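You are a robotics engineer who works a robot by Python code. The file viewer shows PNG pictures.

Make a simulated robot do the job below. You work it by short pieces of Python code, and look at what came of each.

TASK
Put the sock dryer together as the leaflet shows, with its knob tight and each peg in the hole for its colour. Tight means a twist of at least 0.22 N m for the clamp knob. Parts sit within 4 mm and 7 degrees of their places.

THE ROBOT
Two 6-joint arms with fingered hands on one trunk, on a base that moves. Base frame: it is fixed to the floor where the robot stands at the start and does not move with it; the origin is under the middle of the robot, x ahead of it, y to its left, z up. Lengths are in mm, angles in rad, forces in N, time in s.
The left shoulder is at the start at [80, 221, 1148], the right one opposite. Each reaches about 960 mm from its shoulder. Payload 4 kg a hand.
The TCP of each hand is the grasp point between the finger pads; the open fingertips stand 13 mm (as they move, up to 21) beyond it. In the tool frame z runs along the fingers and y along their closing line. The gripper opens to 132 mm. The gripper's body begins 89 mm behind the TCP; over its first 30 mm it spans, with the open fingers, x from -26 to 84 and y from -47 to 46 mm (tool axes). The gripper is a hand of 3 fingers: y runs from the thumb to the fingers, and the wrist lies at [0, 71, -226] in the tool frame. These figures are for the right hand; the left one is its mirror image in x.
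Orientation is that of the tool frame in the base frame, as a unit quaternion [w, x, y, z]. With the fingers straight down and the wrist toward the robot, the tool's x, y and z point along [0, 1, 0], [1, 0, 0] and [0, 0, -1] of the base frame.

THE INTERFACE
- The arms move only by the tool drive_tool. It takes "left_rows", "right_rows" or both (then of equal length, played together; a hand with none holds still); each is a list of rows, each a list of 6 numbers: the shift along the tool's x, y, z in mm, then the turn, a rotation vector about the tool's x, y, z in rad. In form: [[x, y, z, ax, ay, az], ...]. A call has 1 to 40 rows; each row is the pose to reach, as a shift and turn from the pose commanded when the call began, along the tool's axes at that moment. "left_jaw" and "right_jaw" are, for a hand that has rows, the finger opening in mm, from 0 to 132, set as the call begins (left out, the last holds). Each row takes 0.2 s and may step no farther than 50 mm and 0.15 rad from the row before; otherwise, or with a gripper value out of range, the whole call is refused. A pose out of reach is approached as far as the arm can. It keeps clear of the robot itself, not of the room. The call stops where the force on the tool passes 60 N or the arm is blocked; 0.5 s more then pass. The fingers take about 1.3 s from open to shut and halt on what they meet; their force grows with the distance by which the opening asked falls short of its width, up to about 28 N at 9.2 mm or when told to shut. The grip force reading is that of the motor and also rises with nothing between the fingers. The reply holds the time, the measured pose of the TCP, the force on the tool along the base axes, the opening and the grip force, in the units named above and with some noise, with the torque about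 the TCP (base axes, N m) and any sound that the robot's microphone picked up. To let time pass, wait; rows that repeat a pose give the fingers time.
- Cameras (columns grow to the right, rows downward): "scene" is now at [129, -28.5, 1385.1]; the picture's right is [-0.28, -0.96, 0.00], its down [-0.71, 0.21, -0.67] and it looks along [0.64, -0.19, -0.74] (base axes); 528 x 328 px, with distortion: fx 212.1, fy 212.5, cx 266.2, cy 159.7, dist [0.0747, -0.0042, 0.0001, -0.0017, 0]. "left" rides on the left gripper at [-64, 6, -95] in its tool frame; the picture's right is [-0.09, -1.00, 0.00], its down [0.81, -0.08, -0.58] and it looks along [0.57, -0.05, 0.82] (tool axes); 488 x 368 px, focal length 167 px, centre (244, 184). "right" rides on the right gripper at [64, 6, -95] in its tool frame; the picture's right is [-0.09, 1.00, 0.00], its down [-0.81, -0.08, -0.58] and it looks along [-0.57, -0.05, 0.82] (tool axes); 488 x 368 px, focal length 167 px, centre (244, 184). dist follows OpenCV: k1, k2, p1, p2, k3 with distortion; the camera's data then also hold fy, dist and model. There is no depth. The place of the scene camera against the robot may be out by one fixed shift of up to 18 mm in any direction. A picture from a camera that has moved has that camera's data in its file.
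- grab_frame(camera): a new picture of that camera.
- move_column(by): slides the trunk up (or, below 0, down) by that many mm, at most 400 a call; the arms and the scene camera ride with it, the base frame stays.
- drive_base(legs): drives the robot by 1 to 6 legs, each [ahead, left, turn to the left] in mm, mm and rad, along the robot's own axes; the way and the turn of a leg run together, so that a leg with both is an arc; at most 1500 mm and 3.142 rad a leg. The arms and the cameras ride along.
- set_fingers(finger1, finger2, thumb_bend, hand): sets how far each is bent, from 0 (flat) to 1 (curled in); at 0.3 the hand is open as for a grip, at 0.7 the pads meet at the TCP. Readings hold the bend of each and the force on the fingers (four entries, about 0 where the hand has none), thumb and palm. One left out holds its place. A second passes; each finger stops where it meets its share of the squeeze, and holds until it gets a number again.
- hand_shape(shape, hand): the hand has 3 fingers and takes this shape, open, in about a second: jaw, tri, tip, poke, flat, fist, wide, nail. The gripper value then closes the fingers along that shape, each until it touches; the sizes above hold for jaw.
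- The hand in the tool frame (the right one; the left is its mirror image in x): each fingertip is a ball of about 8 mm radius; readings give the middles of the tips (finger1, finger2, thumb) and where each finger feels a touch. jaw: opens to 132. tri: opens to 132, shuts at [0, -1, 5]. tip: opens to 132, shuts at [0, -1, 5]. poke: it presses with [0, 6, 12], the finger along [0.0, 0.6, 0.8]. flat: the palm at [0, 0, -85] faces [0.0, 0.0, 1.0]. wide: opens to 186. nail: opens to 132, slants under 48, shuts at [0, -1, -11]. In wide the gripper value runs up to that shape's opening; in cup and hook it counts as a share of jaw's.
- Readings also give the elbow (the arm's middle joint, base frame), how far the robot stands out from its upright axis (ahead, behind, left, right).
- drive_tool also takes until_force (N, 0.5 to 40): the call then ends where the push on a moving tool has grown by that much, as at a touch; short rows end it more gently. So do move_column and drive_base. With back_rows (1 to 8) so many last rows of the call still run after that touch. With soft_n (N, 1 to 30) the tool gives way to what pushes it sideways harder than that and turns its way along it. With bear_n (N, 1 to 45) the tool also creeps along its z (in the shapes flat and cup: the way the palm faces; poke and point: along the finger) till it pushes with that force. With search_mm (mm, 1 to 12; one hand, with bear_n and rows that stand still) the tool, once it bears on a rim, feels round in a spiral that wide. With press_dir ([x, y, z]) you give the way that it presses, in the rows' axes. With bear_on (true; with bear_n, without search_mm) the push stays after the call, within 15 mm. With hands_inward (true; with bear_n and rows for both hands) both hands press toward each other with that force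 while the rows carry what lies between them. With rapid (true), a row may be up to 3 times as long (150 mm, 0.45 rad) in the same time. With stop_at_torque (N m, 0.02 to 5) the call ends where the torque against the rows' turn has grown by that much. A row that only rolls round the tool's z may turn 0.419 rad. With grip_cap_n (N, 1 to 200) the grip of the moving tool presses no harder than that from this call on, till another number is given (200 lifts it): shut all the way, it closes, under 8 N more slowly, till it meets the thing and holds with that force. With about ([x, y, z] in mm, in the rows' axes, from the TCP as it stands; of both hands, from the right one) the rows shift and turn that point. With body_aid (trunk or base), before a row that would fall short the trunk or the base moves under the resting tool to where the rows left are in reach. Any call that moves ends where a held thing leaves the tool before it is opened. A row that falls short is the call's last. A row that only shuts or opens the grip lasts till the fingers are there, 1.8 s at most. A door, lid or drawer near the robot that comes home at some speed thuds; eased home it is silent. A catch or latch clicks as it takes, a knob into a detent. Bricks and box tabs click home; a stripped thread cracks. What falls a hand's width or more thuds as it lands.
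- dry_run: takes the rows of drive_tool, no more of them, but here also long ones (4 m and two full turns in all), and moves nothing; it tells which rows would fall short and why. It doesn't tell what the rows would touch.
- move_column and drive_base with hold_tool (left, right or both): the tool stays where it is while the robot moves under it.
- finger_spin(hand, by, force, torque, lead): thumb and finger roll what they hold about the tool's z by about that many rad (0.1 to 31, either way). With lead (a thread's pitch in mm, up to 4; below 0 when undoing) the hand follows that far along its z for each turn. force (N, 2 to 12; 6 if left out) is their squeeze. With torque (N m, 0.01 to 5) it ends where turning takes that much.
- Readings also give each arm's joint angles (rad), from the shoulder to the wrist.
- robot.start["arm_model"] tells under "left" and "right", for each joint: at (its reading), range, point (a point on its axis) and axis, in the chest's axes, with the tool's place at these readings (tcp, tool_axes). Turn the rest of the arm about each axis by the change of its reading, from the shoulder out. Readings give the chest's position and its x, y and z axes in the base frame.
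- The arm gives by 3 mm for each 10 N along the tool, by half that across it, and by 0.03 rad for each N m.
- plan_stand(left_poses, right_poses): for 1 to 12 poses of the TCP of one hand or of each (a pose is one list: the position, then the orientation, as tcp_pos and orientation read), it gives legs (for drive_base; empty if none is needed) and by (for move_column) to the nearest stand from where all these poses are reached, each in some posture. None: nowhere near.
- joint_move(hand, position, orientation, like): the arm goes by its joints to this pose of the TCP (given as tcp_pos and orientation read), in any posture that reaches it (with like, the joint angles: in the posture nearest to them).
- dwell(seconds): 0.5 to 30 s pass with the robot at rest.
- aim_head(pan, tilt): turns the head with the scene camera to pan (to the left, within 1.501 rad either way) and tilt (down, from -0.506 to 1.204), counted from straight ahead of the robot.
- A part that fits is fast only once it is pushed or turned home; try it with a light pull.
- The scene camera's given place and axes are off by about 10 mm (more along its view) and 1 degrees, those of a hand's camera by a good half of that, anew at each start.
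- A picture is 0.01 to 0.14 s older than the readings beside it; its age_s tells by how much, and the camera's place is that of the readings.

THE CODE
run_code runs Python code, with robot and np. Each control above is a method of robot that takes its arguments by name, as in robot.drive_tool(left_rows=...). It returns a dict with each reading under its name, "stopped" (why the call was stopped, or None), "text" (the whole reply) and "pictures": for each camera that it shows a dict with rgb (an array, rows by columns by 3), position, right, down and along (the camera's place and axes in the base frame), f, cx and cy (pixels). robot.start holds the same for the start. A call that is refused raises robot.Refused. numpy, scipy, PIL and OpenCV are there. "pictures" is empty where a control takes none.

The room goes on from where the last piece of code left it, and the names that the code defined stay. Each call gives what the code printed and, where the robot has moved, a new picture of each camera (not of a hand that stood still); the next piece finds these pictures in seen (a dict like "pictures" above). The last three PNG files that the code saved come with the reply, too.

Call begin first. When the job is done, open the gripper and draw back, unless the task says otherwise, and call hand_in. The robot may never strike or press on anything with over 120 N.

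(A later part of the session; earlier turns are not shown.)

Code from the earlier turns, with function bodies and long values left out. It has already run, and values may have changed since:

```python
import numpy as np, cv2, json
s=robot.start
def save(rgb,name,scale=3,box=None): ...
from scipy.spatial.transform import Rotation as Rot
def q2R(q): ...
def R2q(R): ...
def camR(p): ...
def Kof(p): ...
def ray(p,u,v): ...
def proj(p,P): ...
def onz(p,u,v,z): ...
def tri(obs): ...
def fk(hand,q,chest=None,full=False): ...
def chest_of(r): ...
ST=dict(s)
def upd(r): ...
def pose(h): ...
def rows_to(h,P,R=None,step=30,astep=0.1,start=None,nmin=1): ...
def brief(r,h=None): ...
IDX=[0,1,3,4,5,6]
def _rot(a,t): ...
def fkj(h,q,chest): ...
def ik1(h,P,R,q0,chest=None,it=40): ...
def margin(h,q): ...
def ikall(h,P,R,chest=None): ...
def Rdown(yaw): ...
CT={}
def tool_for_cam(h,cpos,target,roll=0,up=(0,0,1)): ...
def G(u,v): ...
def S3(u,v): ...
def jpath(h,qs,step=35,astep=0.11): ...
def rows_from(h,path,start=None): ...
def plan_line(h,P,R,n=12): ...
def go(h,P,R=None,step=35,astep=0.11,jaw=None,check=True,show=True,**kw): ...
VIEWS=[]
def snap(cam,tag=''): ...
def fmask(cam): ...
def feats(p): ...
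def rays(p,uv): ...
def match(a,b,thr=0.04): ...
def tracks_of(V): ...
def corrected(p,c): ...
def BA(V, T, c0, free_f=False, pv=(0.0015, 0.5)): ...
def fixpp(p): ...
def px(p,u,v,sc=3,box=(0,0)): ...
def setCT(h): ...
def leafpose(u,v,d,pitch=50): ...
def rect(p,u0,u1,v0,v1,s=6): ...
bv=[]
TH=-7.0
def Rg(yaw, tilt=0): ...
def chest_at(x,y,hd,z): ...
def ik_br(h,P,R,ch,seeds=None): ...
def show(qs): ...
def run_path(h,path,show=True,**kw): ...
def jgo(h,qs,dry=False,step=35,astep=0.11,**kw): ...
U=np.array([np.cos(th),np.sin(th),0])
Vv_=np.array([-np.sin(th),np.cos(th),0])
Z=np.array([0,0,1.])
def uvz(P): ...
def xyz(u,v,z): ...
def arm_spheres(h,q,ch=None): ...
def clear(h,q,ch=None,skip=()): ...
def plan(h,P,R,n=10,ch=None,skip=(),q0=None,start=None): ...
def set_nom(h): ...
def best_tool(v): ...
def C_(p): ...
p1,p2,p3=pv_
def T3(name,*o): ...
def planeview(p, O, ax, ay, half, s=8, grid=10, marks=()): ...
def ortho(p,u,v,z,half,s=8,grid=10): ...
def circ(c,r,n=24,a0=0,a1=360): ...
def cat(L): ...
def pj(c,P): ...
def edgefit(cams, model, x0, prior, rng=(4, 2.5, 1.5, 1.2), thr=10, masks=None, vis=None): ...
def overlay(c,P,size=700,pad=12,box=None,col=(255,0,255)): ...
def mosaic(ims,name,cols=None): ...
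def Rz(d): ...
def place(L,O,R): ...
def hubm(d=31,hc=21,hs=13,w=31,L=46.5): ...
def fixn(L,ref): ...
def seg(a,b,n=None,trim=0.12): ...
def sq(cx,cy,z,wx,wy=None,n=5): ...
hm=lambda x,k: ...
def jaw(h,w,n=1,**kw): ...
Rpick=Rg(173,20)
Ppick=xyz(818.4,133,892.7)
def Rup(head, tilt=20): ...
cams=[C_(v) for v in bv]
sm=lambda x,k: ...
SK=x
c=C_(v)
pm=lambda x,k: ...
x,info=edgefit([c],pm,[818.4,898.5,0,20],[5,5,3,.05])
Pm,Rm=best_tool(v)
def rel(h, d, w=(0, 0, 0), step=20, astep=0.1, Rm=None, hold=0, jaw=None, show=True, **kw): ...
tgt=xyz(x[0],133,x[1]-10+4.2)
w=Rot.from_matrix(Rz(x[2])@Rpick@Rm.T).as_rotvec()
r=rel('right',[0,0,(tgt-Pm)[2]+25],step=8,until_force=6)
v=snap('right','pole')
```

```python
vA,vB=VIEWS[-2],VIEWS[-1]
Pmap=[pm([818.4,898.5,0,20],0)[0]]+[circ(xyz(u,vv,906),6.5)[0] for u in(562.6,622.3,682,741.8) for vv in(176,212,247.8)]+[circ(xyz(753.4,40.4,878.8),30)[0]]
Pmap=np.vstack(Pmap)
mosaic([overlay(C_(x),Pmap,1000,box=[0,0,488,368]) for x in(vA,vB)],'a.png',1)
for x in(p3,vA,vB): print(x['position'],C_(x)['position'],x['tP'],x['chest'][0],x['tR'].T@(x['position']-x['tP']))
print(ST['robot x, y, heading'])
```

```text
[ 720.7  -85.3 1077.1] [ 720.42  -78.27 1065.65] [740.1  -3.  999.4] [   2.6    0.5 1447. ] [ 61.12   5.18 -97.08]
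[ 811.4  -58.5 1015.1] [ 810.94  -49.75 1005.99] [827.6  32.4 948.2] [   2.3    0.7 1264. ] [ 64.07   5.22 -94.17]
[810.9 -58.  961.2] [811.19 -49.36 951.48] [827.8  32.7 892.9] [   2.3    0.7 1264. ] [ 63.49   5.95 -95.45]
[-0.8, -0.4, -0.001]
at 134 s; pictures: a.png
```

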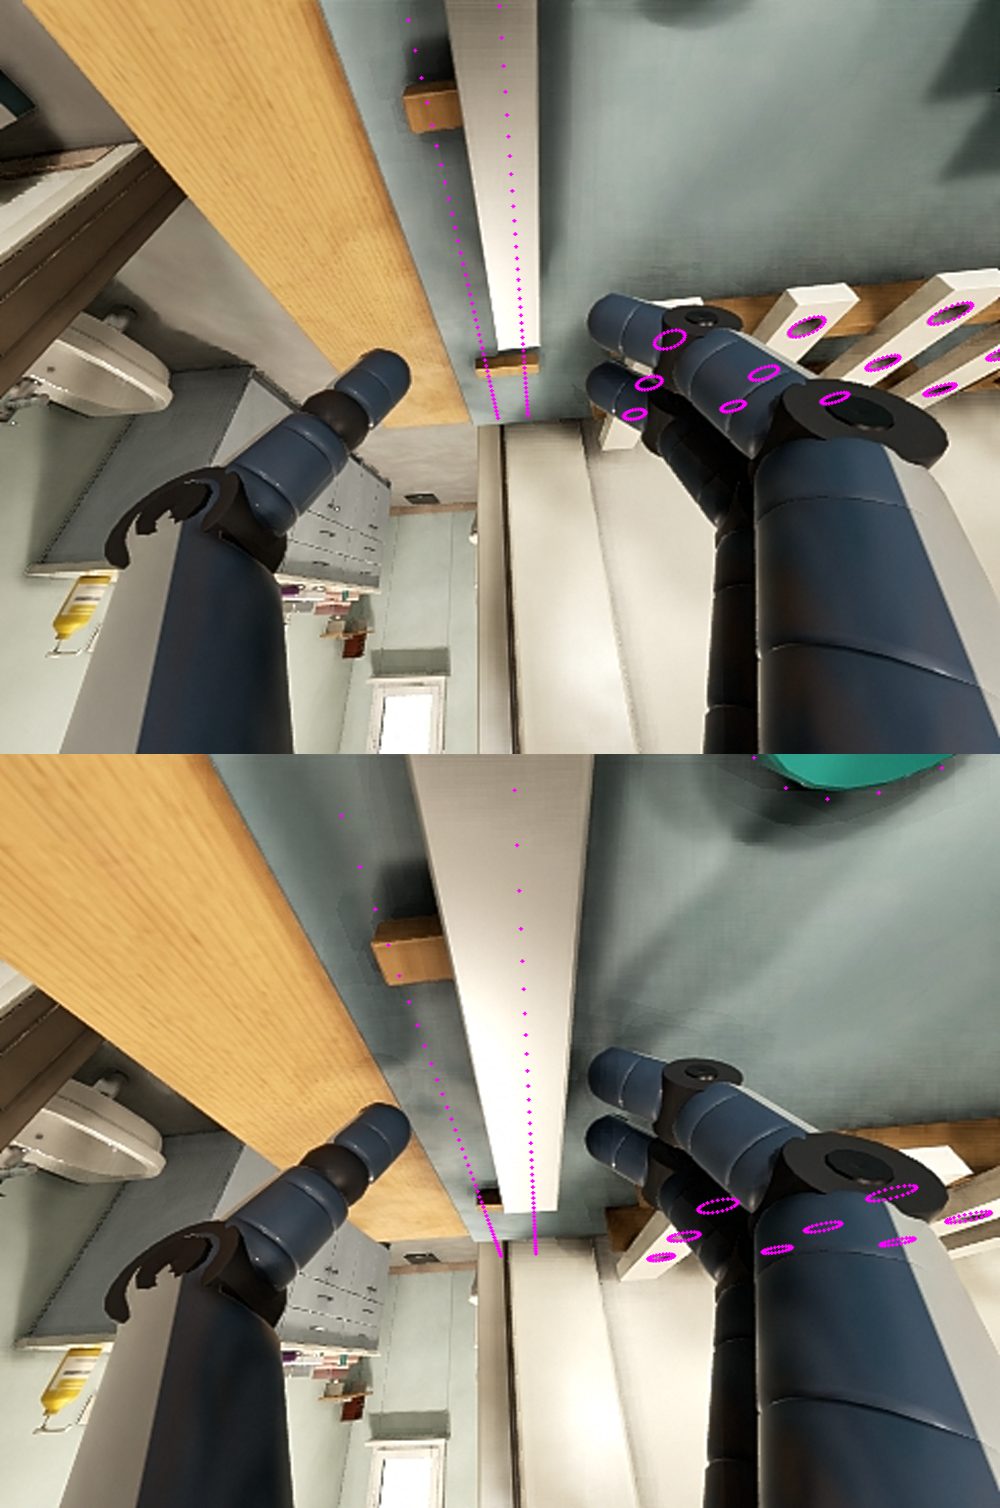

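```python
print(uvz(onz(C_(vA),253,170,898.5)),uvz(onz(C_(vB),258.5,223,898.5)))
print(tri([(C_(vA),242.5,171),(C_(vB),245.5,223.5)]),tri([(C_(vA),263,168.5),(C_(vB),271.5,222)]))
r=rel('right',[0,0,60]);print(r['text'])
go('right',np.array([770,-10,1000.]),Rg(170,10));v=snap('right','pole')
save(v['rgb'],'a.png',3)
g2=robot.grab_frame(camera='scene')['pictures']['scene'];save(g2['rgb'],'b.png',6,(130,80,290,200))
```

```text
[810.31 181.88 898.5 ] [809.75 187.31 898.5 ]
(array([836.06,  76.66, 901.7 ]), [0.3, 0.3]) (array([815.61,  76.42, 903.15]), [0.4, 0.4])
right t 135.5 pos [829.0, 32.3, 952.4] q [0.129, -0.653, 0.738, 0.115] F [-0.7, -1.0, -0.1] T [0.01, 0.01, 0.01] open 54.1 gf 0.1 J [-0.271, 1.096, 0.0, 0.702, -0.005, -1.03, -2.621]
clock: 135.5
left_tcp_pos: [264.8, 222.7, 737.0]
left_orientation: [0.34, 0.621, 0.62, 0.338]
left_wrist_force: [-0.2, -0.5, 0.1]
left_ft_torque: [0.01, 0.02, 0.0]
left_opening: 131.8
left_gripper_force: 0.0
left_shape: jaw
left_bend: [0.3, 0.3, 0.3]
left_finger forces: [0.1, 0.1, 0.0, 0.0, 0.1, 0.0]
left_fingertips: [[-12.3, 74.2, 5.1], [12.1, 73.7, 5.1], [0.3, -74.8, 3.6]]
left_joint angles: [0.009, -0.997, 0.0, 2.356, 0.003, -1.058, -0.01]
left_elbow: [-212.2, 217.2, 1024.9]
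right_tcp_pos: [829.0, 32.3, 952.4]
right_orientation: [0.129, -0.653, 0.738, 0.115]
right_wrist_force: [-0.7, -1.0, -0.1]
right_ft_torque: [0.01, 0.01, 0.01]
right_opening: 54.1
right_gripper_force: 0.1
right_shape: jaw
right_bend: [0.54, 0.54, 0.54]
right_finger forces: [0.0, 0.1, 0.1, 0.0, 0.0, 0.0]
right_fingertips: [[12.2, 35.4, 4.9], [-11.9, 34.8, 4.9], [-0.8, -35.4, 4.6]]
right_joint angles: [-0.271, 1.096, 0.0, 0.702, -0.005, -1.03, -2.621]
right_elbow: [418.5, -125.8, 1125.3]
right joints allow a turn about the tool's z of: [0.524, -0.175]
trunk travel left (down, up): [-515.0, 325.0]
robot x, y, heading: [-0.8, -0.4, -0.001]
stands out: [899.0, 290.0, 294.0, 308.0]
chest position: [2.2, 0.7, 1264.0]
chest axes: [[1.0, 0.0, -0.0017], [0.0, 1.0, -0.0006], [0.0017, 0.0006, 1.0]]
head pan, tilt: [-0.302, 0.899]
right t 136.7 pos [769.1, -9.3, 1000.1] q [0.07, -0.64, 0.763, 0.057] F [0.0, -0.5, -1.0] T [-0.04, 0.0, 0.02] open 54.1 gf 0.0 J [-0.291, 0.946, 0.0, 1.182, -0.171, -1.424, -2.644]
at 137 s; pictures: scene, right, a.png, b.png
```

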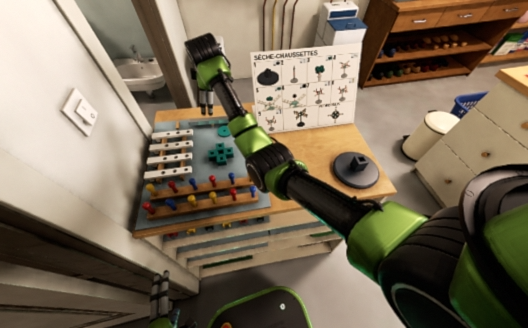

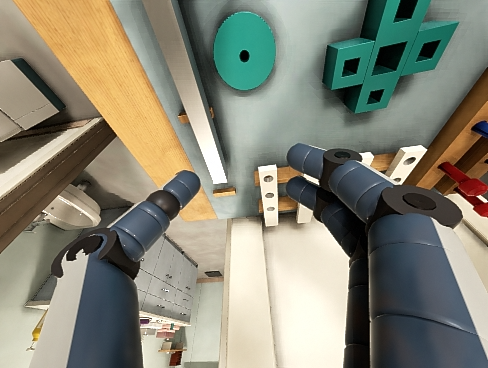

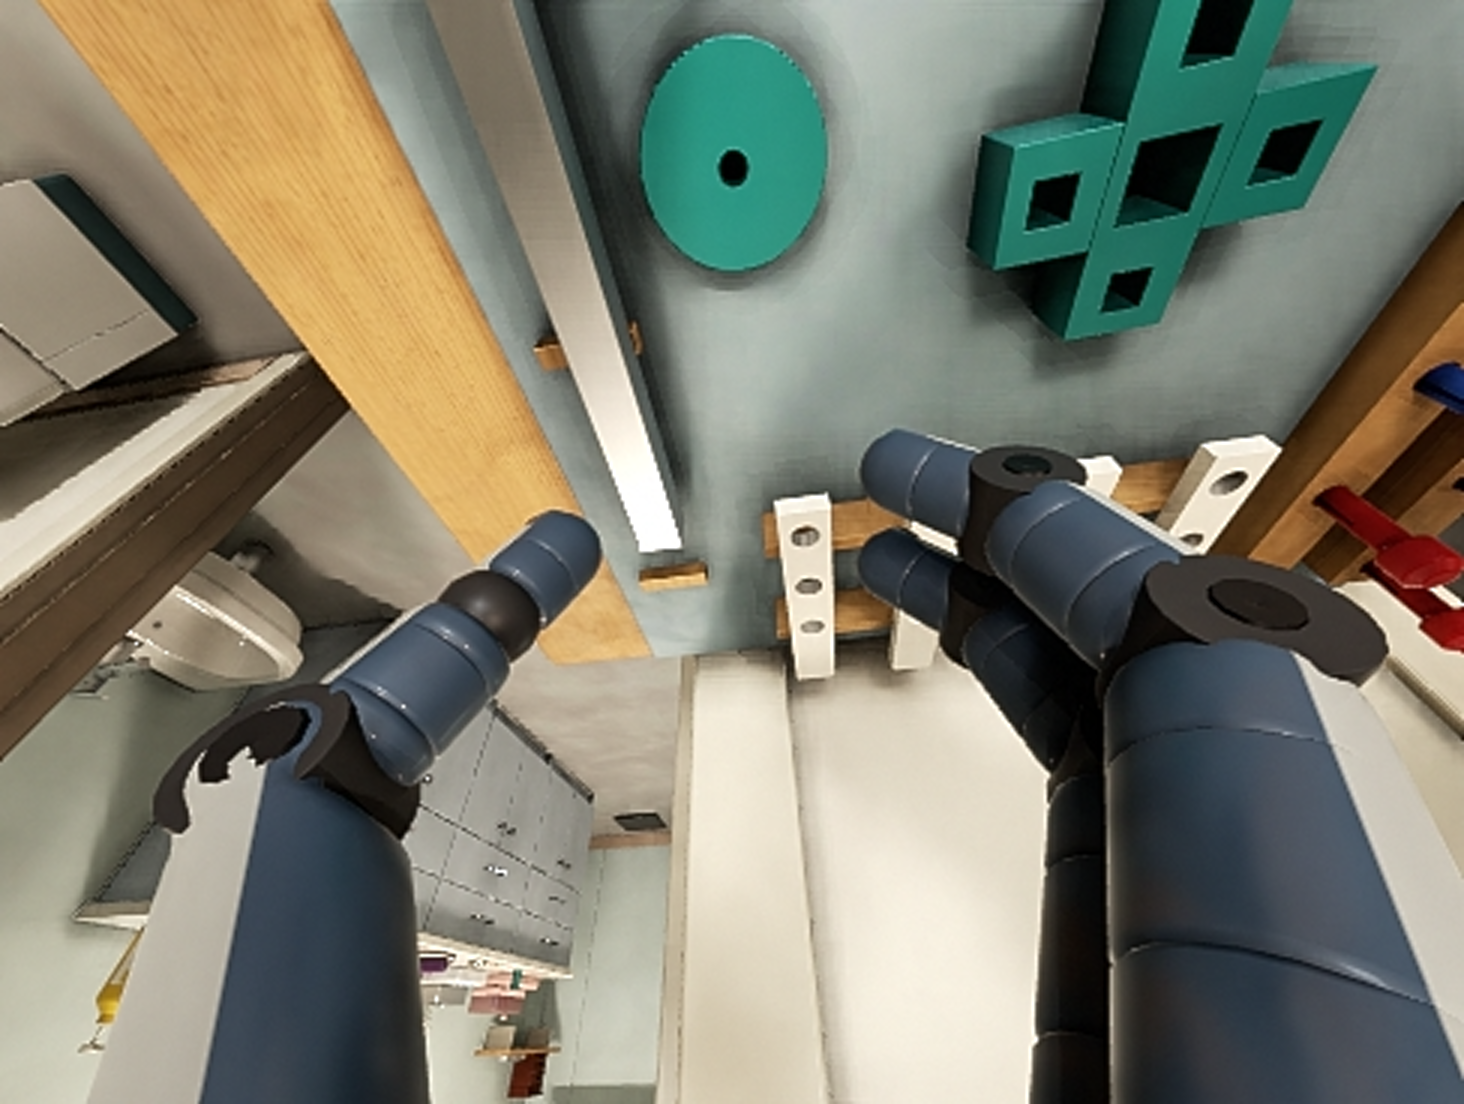

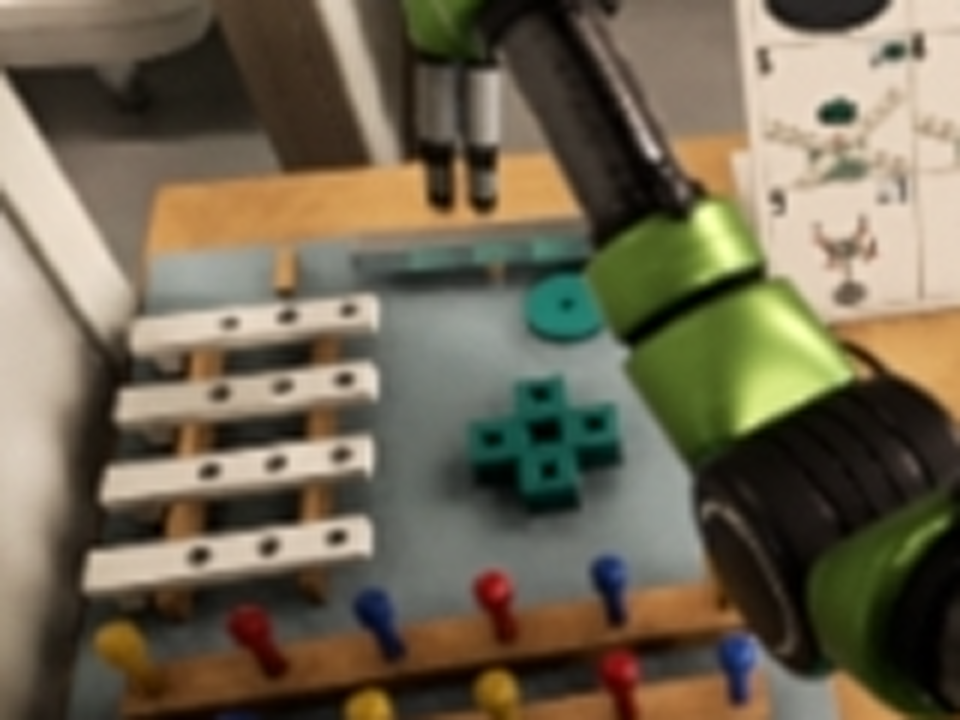

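```python
vC=v
for P,R in[([770,-90,1000],Rg(160,0)),([800,-50,1010],Rg(160,-8))]:
    print(plan('right',P,R))
go('right',np.array([770,-90,1000.]),Rg(160,0));vD=snap('right','pole')
go('right',np.array([790,-40,1000.]),Rg(163,-8));vE=snap('right','pole')
save(vD['rgb'],'a.png',3);save(vE['rgb'],'b.png',3)
```

```text
(True, 0.36, [-0.24, 0.96, 0.0, 1.15, -0.37, -1.51, -2.64], {'pegs': (49, 'elbow'), 'leaf': (71, 'cam')})
(True, 0.36, [-0.33, 1.2, 0.0, 0.68, -0.51, -1.39, -2.55], {'pegs': (54, 'elbow')})
right t 138.3 pos [769.5, -90.4, 999.6] q [0.001, -0.575, 0.818, 0.001] F [0.1, -1.3, -0.2] T [-0.02, -0.03, 0.02] open 54.1 gf 0.2 J [-0.243, 0.962, 0.0, 1.162, -0.363, -1.515, -2.646]
right t 139.7 pos [790.7, -39.6, 998.9] q [-0.059, -0.594, 0.801, -0.041] F [1.1, 0.1, -0.8] T [-0.02, 0.0, 0.0] open 54.1 gf 0.1 J [-0.34, 1.147, 0.0, 0.773, -0.494, -1.405, -2.606]
at 140 s; pictures: scene, right, a.png, b.png
```

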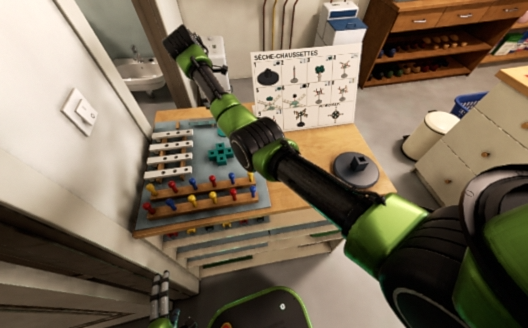

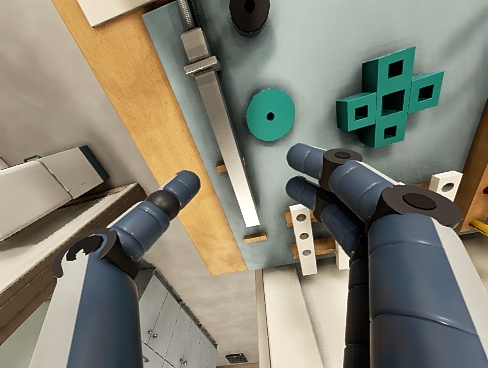

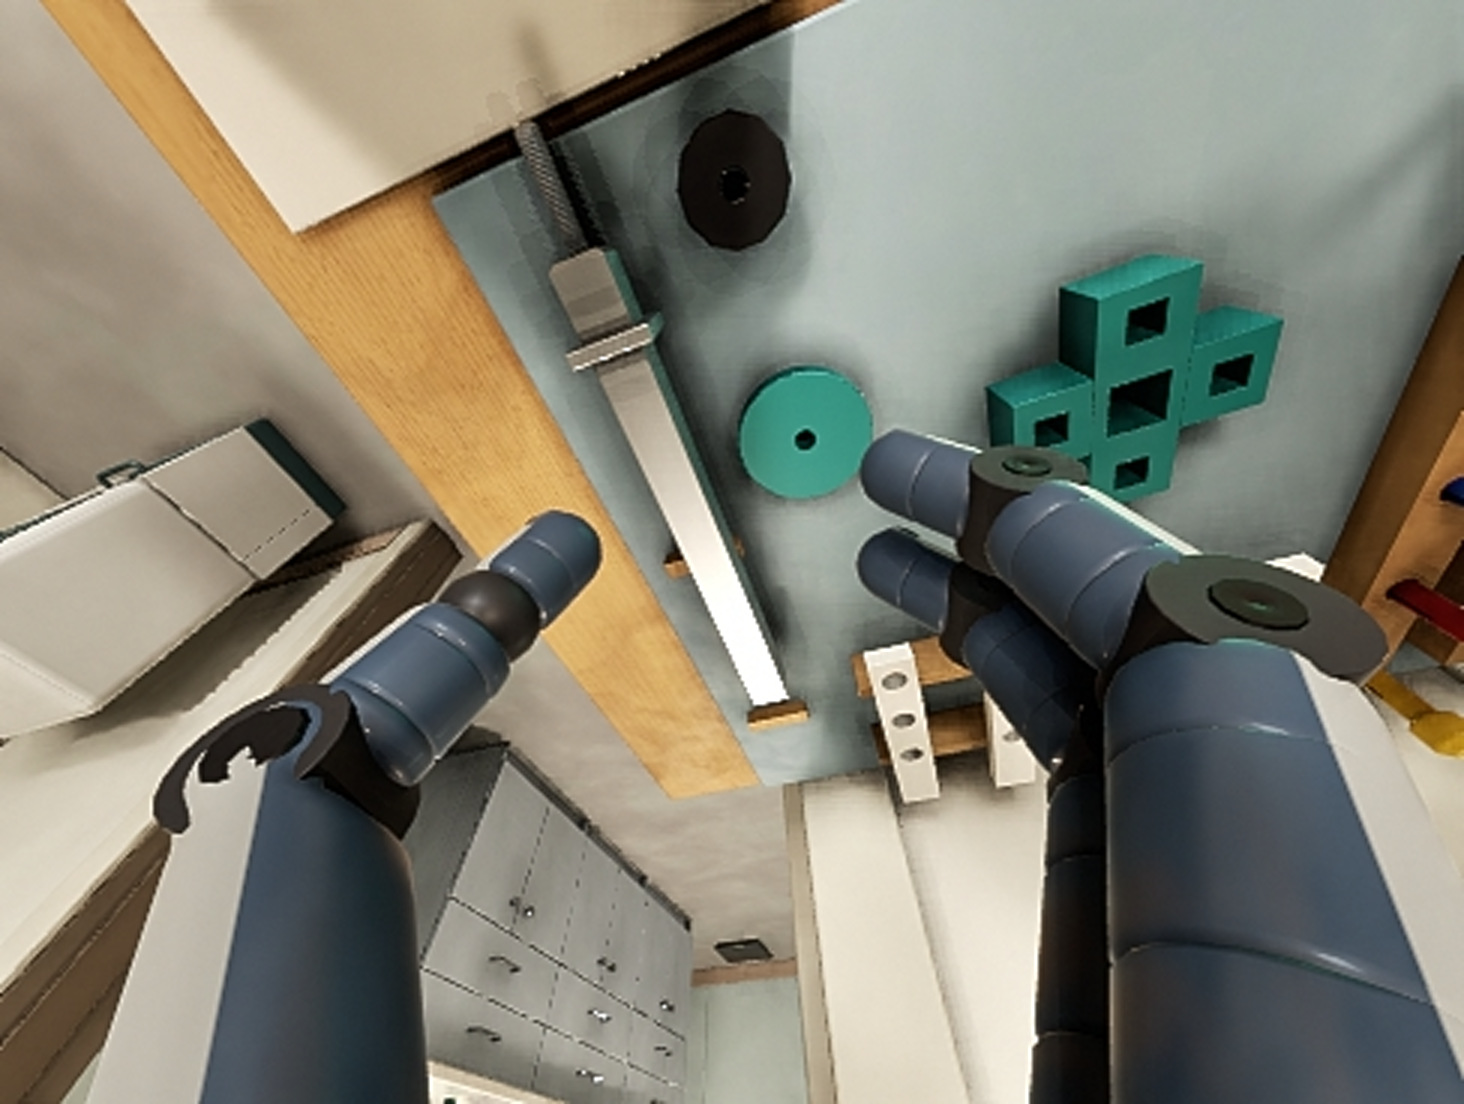

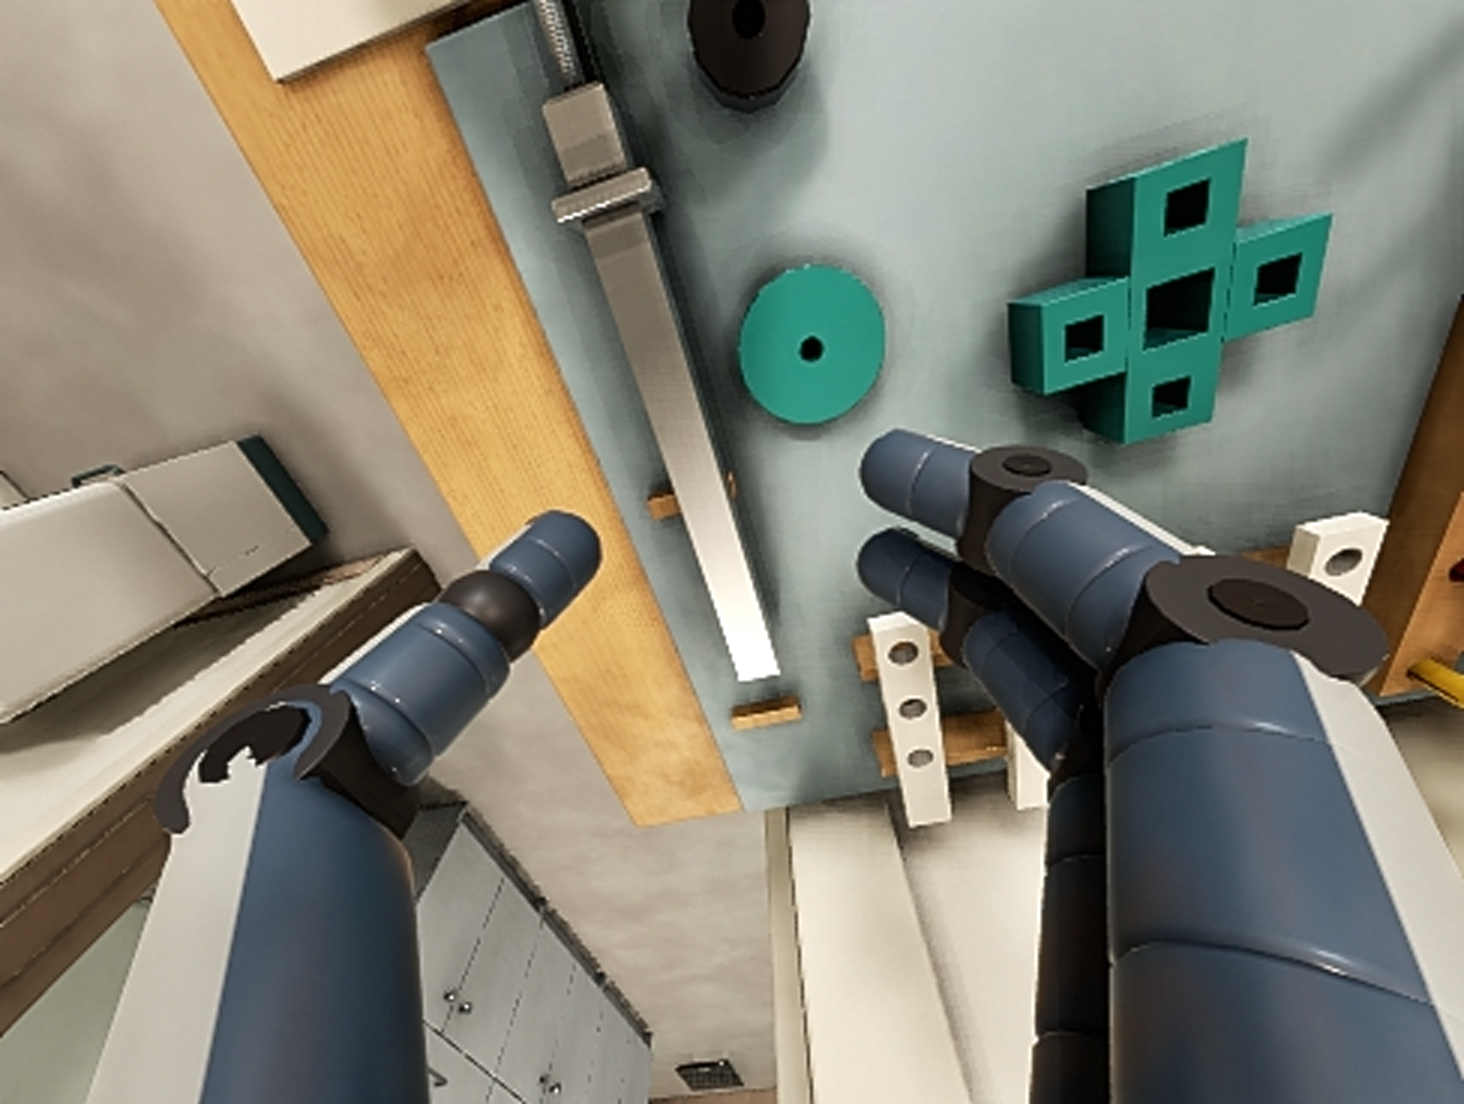

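```python
T3('topFar',(vD,551,267),(vE,544,102));T3('topNear',(vD,605,253),(vE,605,86));T3('tip',(vD,526,124),(vE,547,-30))
T3('botFar',(vD,755,707),(vE,737,680),(vC,640,551),(vA,728,513),(vB,737,671));T3('botNear',(vD,789,700),(vE,779,674),(vC,681,546),(vA,790,506),(vB,816,667))
T3('collarFar',(vD,571,369),(vE,556,223));T3('collarNear',(vD,650,337),(vE,651,184))
T3('standCorner',(vD,297,233),(vE,278,82));T3('matcorner',(vD,434,199),(vE,426,44))
T3('knob',(vD,735,185),(vE,748,18));T3('disc',(vD,805,438),(vE,811,347),(vC,733,167))
```

```text
topFar [818.4 -52.  894.3] [0.4, 0.4]
topNear [799.2 -49.8 896.2] [0.2, 0.2]
tip [810.8 -89.3 870.6] [1.7, 1.7]
botFar [820.6 175.8 903.1] [1.8, 1.2, 0.3, 0.1, 0.8]
botNear [800.3 176.1 903.3] [1.4, 0.5, 0.6, 0.8, 0.8]
collarFar [826.6 -21.7 899.9] [0.4, 0.4]
collarNear [794.1 -22.7 902.8] [0.3, 0.3]
standCorner [911.  -92.  864.7] [0.4, 0.4]
matcorner [853.8 -83.2 871.5] [0.6, 0.6]
knob [754.2 -53.  893.5] [0.5, 0.5]
disc [753.6  39.6 880.5] [0.2, 0.4, 0.4]
at 140 s; pictures: none, as the robot has not moved
```

```python
# pole frame: origin at the middle of the bottom end, z along the pole, y = the face now on top
def polem(L=230,c0=198,c1=203,cw=32):
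    E=[seg((-10,10,4),(-10,10,190),40,0),seg((10,10,4),(10,10,190),40,0),seg((-10,10,0),(10,10,0),8),seg((-10,10,207),(-10,10,226),5,0),seg((10,10,207),(10,10,226),5,0),
       seg((-cw/2,cw/2,c0),(cw/2,cw/2,c0),8),seg((-cw/2,cw/2,c1),(cw/2,cw/2,c1),8)]
    return E
Rp0=np.column_stack([np.cross(Z,-Vv_),Z,-Vv_])
def pole_pose(x): return xyz(*x[:3]),Rot.from_rotvec(np.radians(x[3])*Z+np.radians(x[4])*U).as_matrix()@Rp0@Rz(x[5])
pm=lambda x,k: place(polem(230,*x[6:9]),*pole_pose(x))
VV=[vA,vB,vC,vD,vE];cams=[C_(v) for v in VV]
x,info=edgefit(cams,pm,[810.4,176,893,-0.3,2.0,0,198,203,32],[5,5,5,3,3,1,5,5,3],rng=(6,4,2.5,1.5));print(x,info);PO=x
mosaic([overlay(c,pm(x,0)[0],700) for c in cams],'a.png')
O,Rp=pole_pose(x);print(uvz(O+Rp@[0,0,230]),uvz(O+Rp@[0,0,120]))
```

```text
[809.85 176.51 893.    -0.08   1.99  -1.62 197.4  203.33  33.35] {'n': 414, 'tot': 570, 'rms': 0.21, 'sd': [0.11, 0.35, 0.24, 0.05, 0.16, 0.58, 0.4, 0.39, 1.14]}
[809.55 -53.35 885.03] [809.7   56.58 888.84]
at 140 s; pictures: none, as the robot has not moved
```

```python
Rpick=Rg(173-0.08,19);Ppick=xyz(809.7,60,889.0+1.2+4.3)
print(plan('right',Ppick+[0,0,45],Rpick),plan('right',Ppick,Rpick))
go('right',Ppick+[0,0,45],Rpick,jaw=34);jaw('right',34,1);v=snap('right','pole')
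c=C_(v);x,info=edgefit([c],pm,PO,[3,3,1,1,.3,.3,.1,.1,.1]);print(x,info)
mosaic([overlay(c,pm(x,0)[0],1000,box=[0,0,488,368])],'a.png');print(uvz(best_tool(v)[0]))
```

```text
(True, 0.28, [-0.18, 0.95, 0.0, 0.96, 0.05, -1.15, -2.72], {'pegs': (57, 'elbow'), 'leaf': (37, 'cam')}) (True, 0.28, [-0.18, 0.91, 0.0, 0.89, 0.06, -1.05, -2.73], {'table': (82, 'cam'), 'pegs': (39, 'fore'), 'leaf': (40, 'cam')})
right t 141.9 pos [810.8, -39.4, 939.2] q [0.126, -0.652, 0.74, 0.107] F [-0.7, -0.5, -0.3] T [0.04, -0.03, -0.01] open 34.6 gf 0.0 J [-0.178, 0.935, 0.0, 0.984, 0.047, -1.152, -2.716]
[810.14 177.12 892.11  -0.06   2.17  -1.65 197.4  203.33  33.35] {'n': 86, 'tot': 114, 'rms': 0.13, 'sd': [0.15, 1.21, 0.55, 0.06, 0.23, 0.3, 0.1, 0.1, 0.1]}
[809.57  59.16 938.79]
at 143 s; pictures: scene, right, a.png
```

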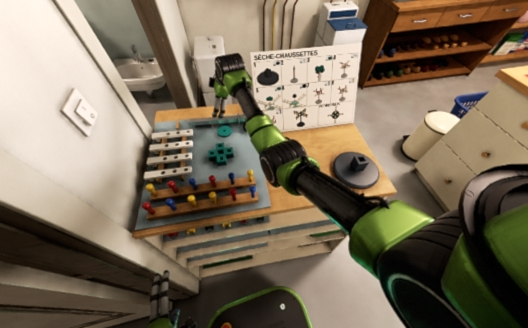

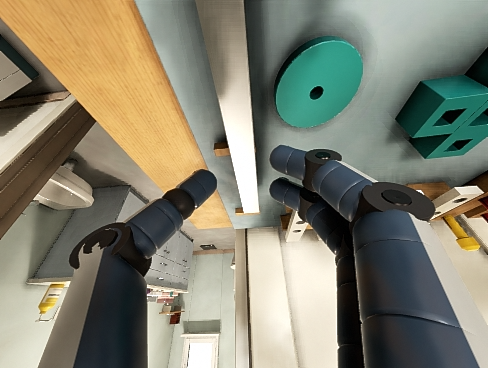

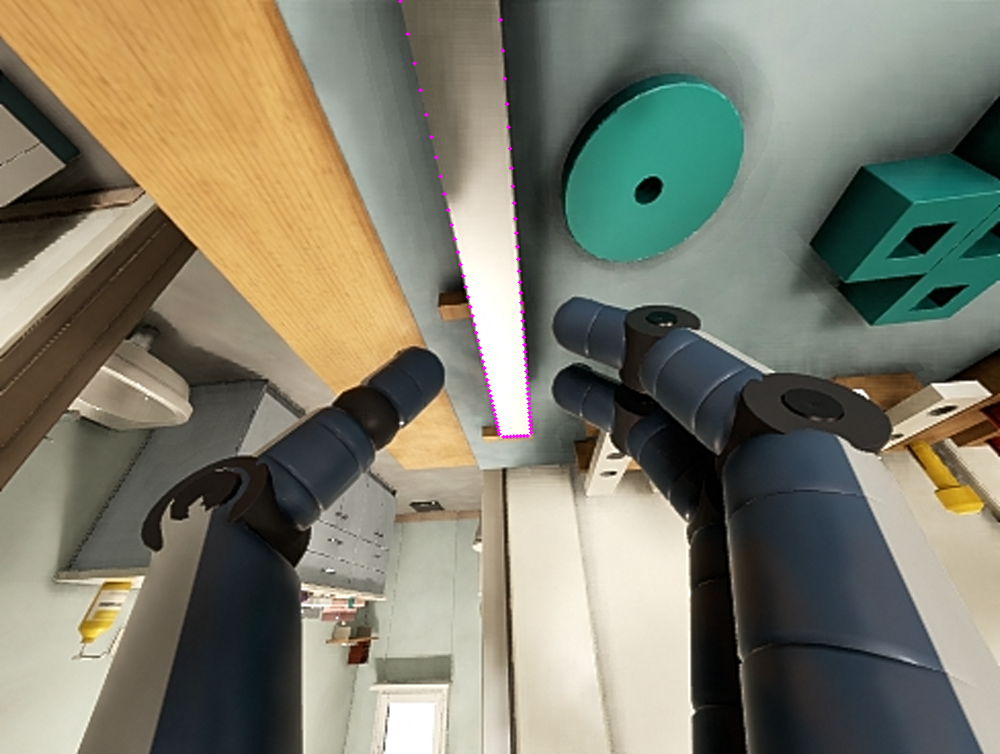

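```python
def brief(r,h=None):
    for hh in ([h] if h else ['left','right']):
        if hh+'_tcp_pos' in r:
            print(hh[0],'t',r.get('clock'),'uvz',uvz(r[hh+'_tcp_pos']).round(1).tolist(),'F',r[hh+'_wrist_force'],'T',r[hh+'_ft_torque'],'open',r[hh+'_opening'],'gf',r[hh+'_gripper_force'],'ff',r[hh+'_finger forces'],'J',np.array(r[hh+'_joint angles'])[IDX].round(2).tolist())
    if r.get('stopped'): print('STOPPED:',r['stopped'])
KNOWN=set(s.keys())
def upd(r):
    for k,v in r.items():
        if k not in('pictures','text'): ST[k]=v
    ex_=[l for l in r['text'].split('\n') if l.split(':')[0] not in KNOWN and 'joints allow' not in l and l.strip()]
    if ex_: print('  >>',ex_)
    return r
r=rel('right',U*0.5+[0,0,-44.6],step=8,until_force=5)
v=snap('right','pole');save(v['rgb'],'a.png',2)
if not r['stopped']:
    r=jaw('right',0,3);brief(r,'right');print(r['right_fingertips'])
    v=snap('right','pole');save(v['rgb'],'b.png',2)
```

```text
>> ['right_touch: [[15.8, 28.3, 10.8], -, -]']
r t 144.9 uvz [810.8, 58.4, 893.3] F [-0.8, 0.3, 1.2] T [0.01, 0.03, 0.02] open 34.6 gf 0.0 ff [0.9, 0.1, 0.1, 0.1, 0.0, 0.0] J [-0.18, 0.9, 0.92, 0.05, -1.05, -2.72]
  >> ['left_mean force: [0.23, -0.68, -0.34]', 'right_mean force: [0.39, 0.15, 1.31]', 'right_touch: [[15.5, 28.2, 11.1], -, -]']
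  >> ['left_mean force: [0.22, 0.24, -0.02]', 'right_mean force: [-0.11, -0.09, 0.2]', 'right_touch: [[11.4, 10.4, 4.5], [-12.1, 10.6, 4.7], [-0.4, -10.5, 2.9]]']
r t 147.1 uvz [810.3, 59.6, 893.2] F [0.2, -0.5, -0.5] T [0.02, 0.0, 0.0] open 18.1 gf 27.7 ff [12.7, 13.7, 0.0, 0.0, 26.3, 0.0] J [-0.18, 0.9, 0.92, 0.05, -1.05, -2.72]
[[11.9, 15.1, 5.2], [-12.5, 15.2, 6.1], [-0.5, -15.8, 2.2]]
  >> ['left_mean force: [-0.08, -0.06, -0.37]', 'right_mean force: [-0.03, -0.26, -0.58]', 'right_touch: [[11.5, 10.2, 4.5], [-13.1, 9.7, 4.5], [0.0, -10.1, 2.1]]']
at 148 s; pictures: scene, right, a.png, b.png
```

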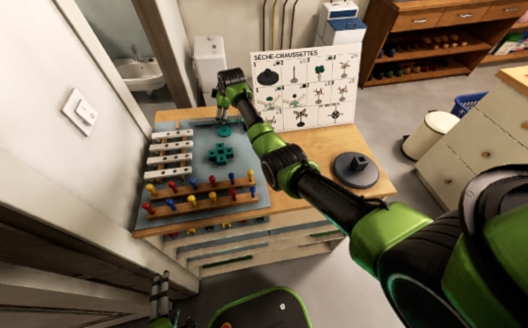

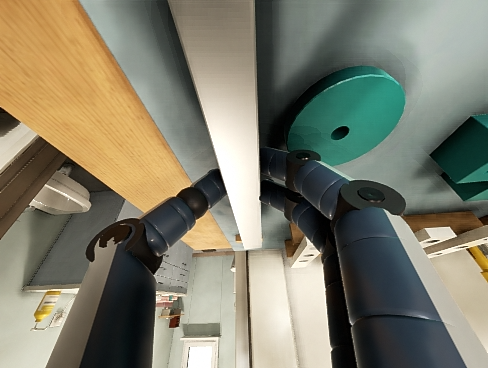

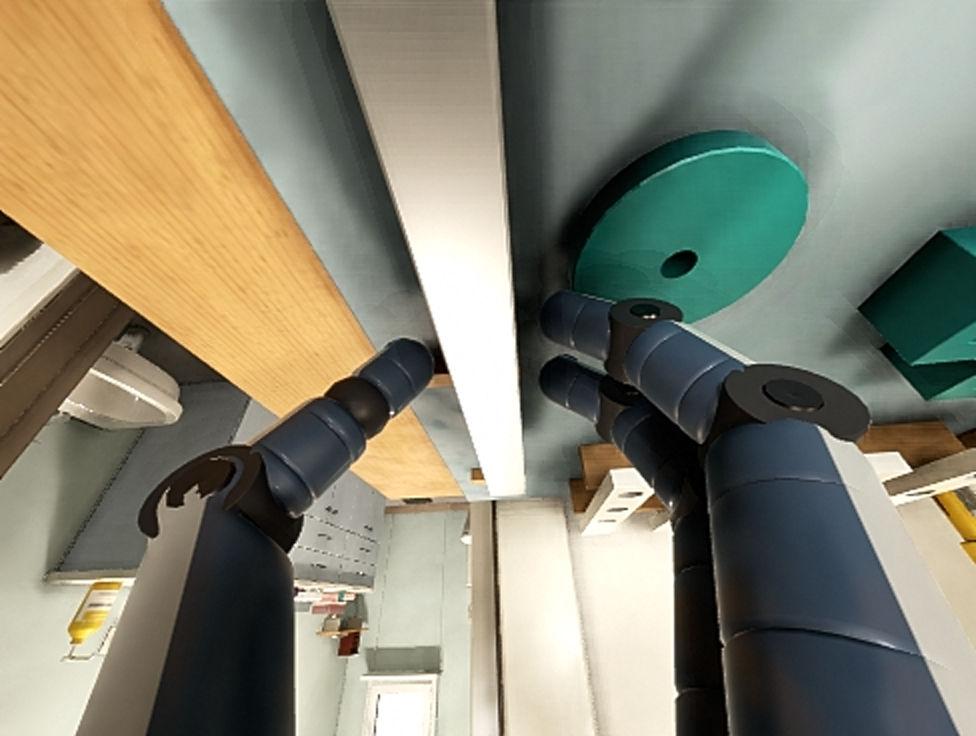

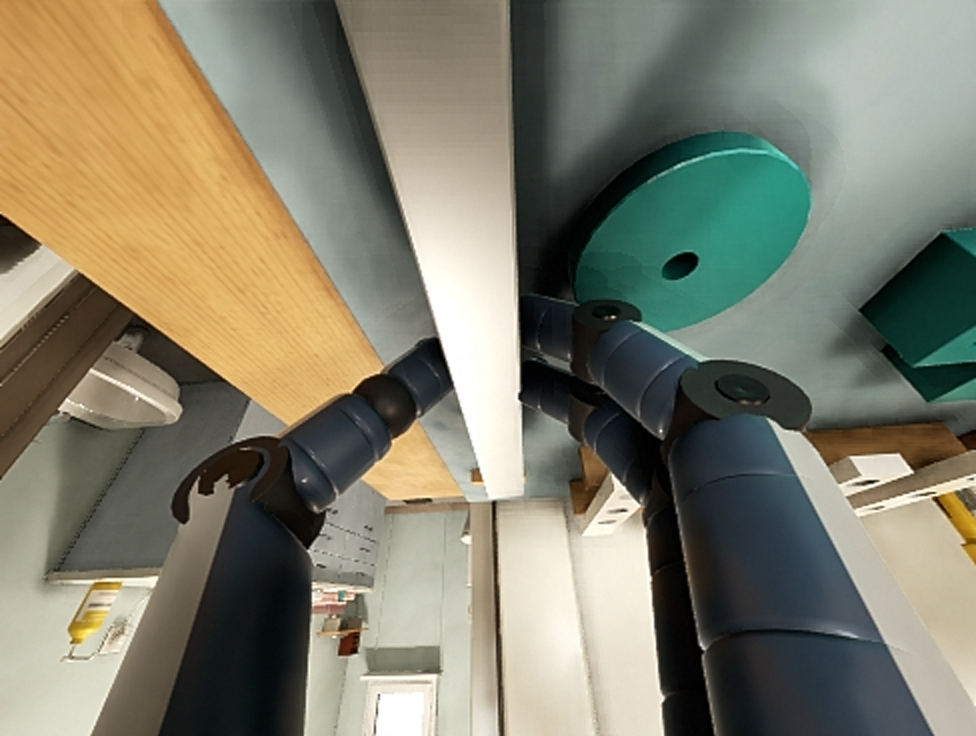

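```python
vG=v
r=rel('right',Vv_*4+Z*6,step=4)
r=rel('right',Vv_*25+Z*40,step=12)
r=rel('right',Vv_*20+Z*70-U*80,step=25)
v=snap('right','polehold');save(v['rgb'],'a.png',2)
```

```text
>> ['right_touch: [[10.4, 9.5, 5.1], [-11.9, 10.0, 4.9], [0.4, -10.3, 2.9]]']
r t 148.5 uvz [810.3, 63.3, 900.3] F [0.2, -0.2, -1.2] T [0.03, -0.02, 0.0] open 18.1 gf 28.6 ff [12.6, 13.5, 0.0, 0.1, 26.2, 0.1] J [-0.18, 0.91, 0.92, 0.04, -1.06, -2.71]
  >> ['right_touch: [[11.8, 9.9, 5.2], [-11.9, 10.3, 4.4], [-0.4, -9.9, 3.2]]']
r t 149.8 uvz [811.3, 87.7, 940.2] F [0.3, 0.3, -1.5] T [-0.01, -0.04, 0.03] open 18.0 gf 28.3 ff [13.3, 13.3, 0.1, 0.0, 26.5, 0.0] J [-0.22, 0.97, 0.92, 0.02, -1.12, -2.67]
  >> ['right_touch: [[10.6, 10.0, 4.3], [-11.6, 10.3, 4.6], [0.2, -10.6, 2.9]]']
r t 151.2 uvz [729.9, 108.7, 1011.3] F [0.0, -0.5, -1.7] T [-0.04, -0.03, -0.01] open 17.9 gf 28.5 ff [13.2, 13.2, 0.0, 0.0, 26.4, 0.1] J [-0.3, 0.85, 1.38, -0.04, -1.46, -2.61]
  >> ['left_mean force: [-0.06, 0.08, -0.46]', 'right_mean force: [-0.11, -0.02, -1.45]', 'right_touch: [[10.4, 10.4, 5.2], [-11.5, 9.4, 4.6], [-0.1, -10.2, 2.5]]']
at 152 s; pictures: scene, right, a.png
```

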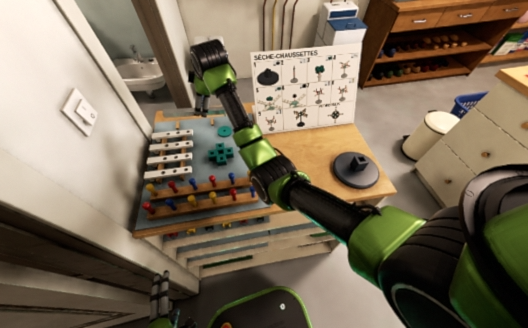

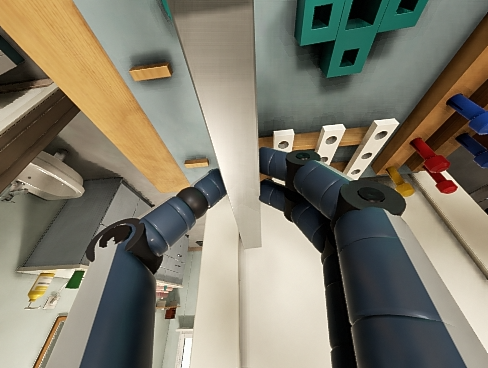

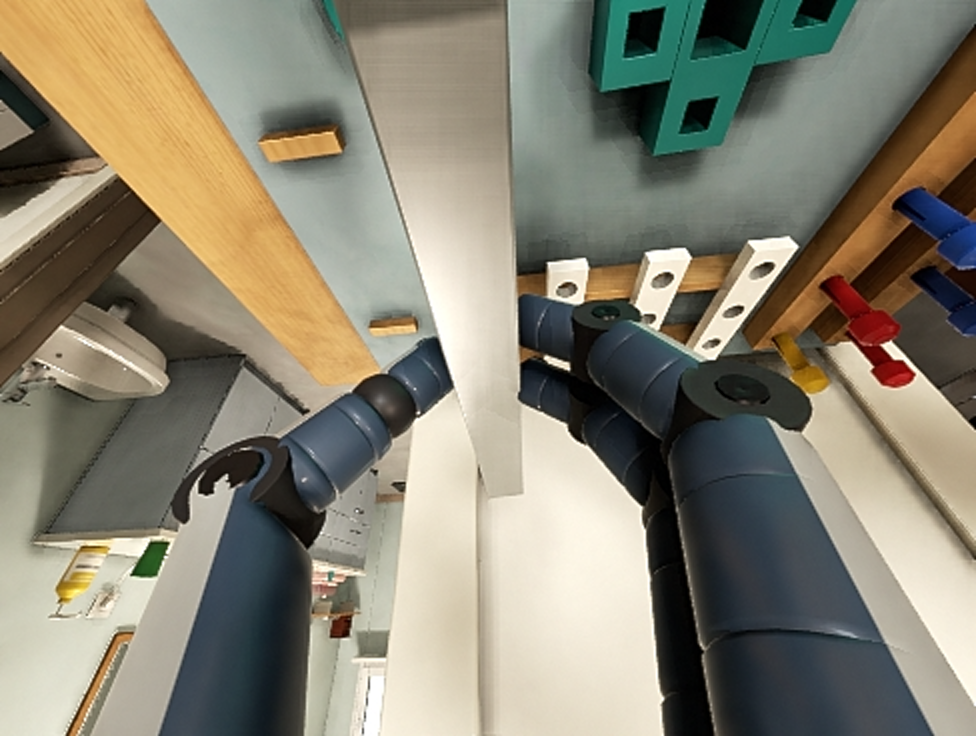

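```python
IGN=('left_mean force','left_touch','right_touch','right_mean force')
def upd(r):
    for k,v in r.items():
        if k not in('pictures','text'): ST[k]=v
    for k in IGN:
        if k not in r: ST.pop(k,None)
    ex_=[l for l in r['text'].split('\n') if l.split(':')[0] not in KNOWN and l.split(':')[0] not in IGN and 'joints allow' not in l and l.strip()]
    if ex_: print('  >>',ex_)
    return r
def toolcam(v):
    o,R=CT[v['cam']];return dict(rgb=v['rgb'],position=o,right=R[:,0],down=R[:,1],along=R[:,2],f=v['f'],cx=243.5,cy=183.5)
Pm,Rm=best_tool(vG);O,Rp=pole_pose(PO);Oh,Rh=Rm.T@(O-Pm),Rm.T@Rp;print(Oh,Rh)
def inhand(E,O0,R0): return lambda x,k: place(E,O0+x[:3],Rot.from_rotvec(np.radians(x[3:6])).as_matrix()@R0)
Epole=[seg((-10,10,4),(-10,10,175),60,0),seg((10,10,4),(10,10,175),60,0),seg((-10,10,0),(10,10,0),10)]
m=inhand(Epole,Oh,Rh);x,info=edgefit([toolcam(vG)],m,np.zeros(6),[1,2,1.5,1,.7,1],thr=5);print(x,info)
Oh,Rh=Oh+x[:3],Rot.from_rotvec(np.radians(x[3:6])).as_matrix()@Rh;print(Oh,Rh)
mosaic([overlay(toolcam(vG),m(x,0)[0],700),overlay(toolcam(v),m(x,0)[0],700)],'a.png')
r=upd(robot.move_column(by=185));brief(r,'right')
Rtar=Rz(TH-0.2)@np.column_stack([[0,1,0],[-1,0,0],[0,0,1]])  # pole y (its top face) toward the robot
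Rins=Rtar@Rh.T;Pins=xyz(SK[0],SK[1],932+60)-Rins@Oh;print(Pins,Rins)
qs=ikall('right',Pins,Rins);print(show(qs))
qt=[q for q in qs if q[5]>0][0]
path,qq=jgo('right',[[0.1,0.5,1.7,-1.3,-0.6,-2.6],[0.7,0.1,2.0,-1.7,0.9,-2.6],qt],dry=True)
for (P,R),q in list(zip(path,qq))[::3]: print(uvz(P).round(0),uvz(P+R@Oh).round(0),uvz(P+R@(Oh+Rh@[0,0,266])).round(0),{k:v for k,v in clear('right',q).items() if v[0]<100})
```

```text
[-110.79    1.01   38.69] [[ 0.   -0.29  0.96]
 [-1.   -0.04 -0.01]
 [ 0.04 -0.96 -0.29]]
[ 0.02 -1.31 -0.2   0.15 -0.58  0.76] {'n': 127, 'tot': 130, 'rms': 0.17, 'sd': [0.83, 0.18, 0.54, 0.89, 0.19, 0.28]}
[-110.77   -0.3    38.5 ] [[ 0.02 -0.28  0.96]
 [-1.   -0.04  0.01]
 [ 0.03 -0.96 -0.28]]
r t 154.3 uvz [729.6, 108.2, 1195.1] F [-0.2, -1.3, -1.3] T [0.01, -0.02, -0.03] open 17.4 gf 27.8 ff [12.4, 12.9, 0.1, 0.0, 25.2, 0.0] J [-0.3, 0.85, 1.38, -0.04, -1.46, -2.61]
[ 427.85 -468.7  1109.14] [[ 0.28 -0.09  0.95]
 [-0.02 -1.   -0.09]
 [ 0.96  0.01 -0.28]]
[[1.17, -0.11, 2.1, -1.69, 1.87, -2.59], [1.17, -0.11, 2.1, 1.45, -1.87, 0.55]]
n 35 min [ 428. -523. 1109.] max [ 808.  -13. 1340.] end [ 428. -469. 1109.]
[ 749.   79. 1192.] [ 758.  196. 1188.] [ 738.  -70. 1185.] {}
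[ 799.  -14. 1191.] [ 832.   97. 1176.] [ 761. -158. 1199.] {}
[ 828. -117. 1206.] [ 882.  -16. 1180.] [ 764. -249. 1229.] {}
[ 833. -219. 1235.] [ 905. -134. 1198.] [ 746. -333. 1274.] {}
[ 814. -309. 1277.] [ 901. -247. 1229.] [ 708. -399. 1331.] {}
[ 788. -363. 1310.] [ 882. -319. 1256.] [ 672. -429. 1377.] {}
[ 767. -413. 1337.] [ 860. -379. 1274.] [ 655. -468. 1418.] {}
[ 736. -435. 1337.] [ 822. -412. 1260.] [ 634. -474. 1438.] {}
[ 697. -438. 1304.] [ 769. -429. 1212.] [ 615. -458. 1426.] {}
[ 664. -435. 1264.] [ 722. -436. 1161.] [ 601. -441. 1398.] {}
[ 591. -437. 1188.] [ 625. -438. 1076.] [ 560. -439. 1333.] {}
[ 508. -421. 1125.] [ 519. -422. 1008.] [ 505. -421. 1274.] {}
at 154 s; pictures: scene, right, left, a.png
```

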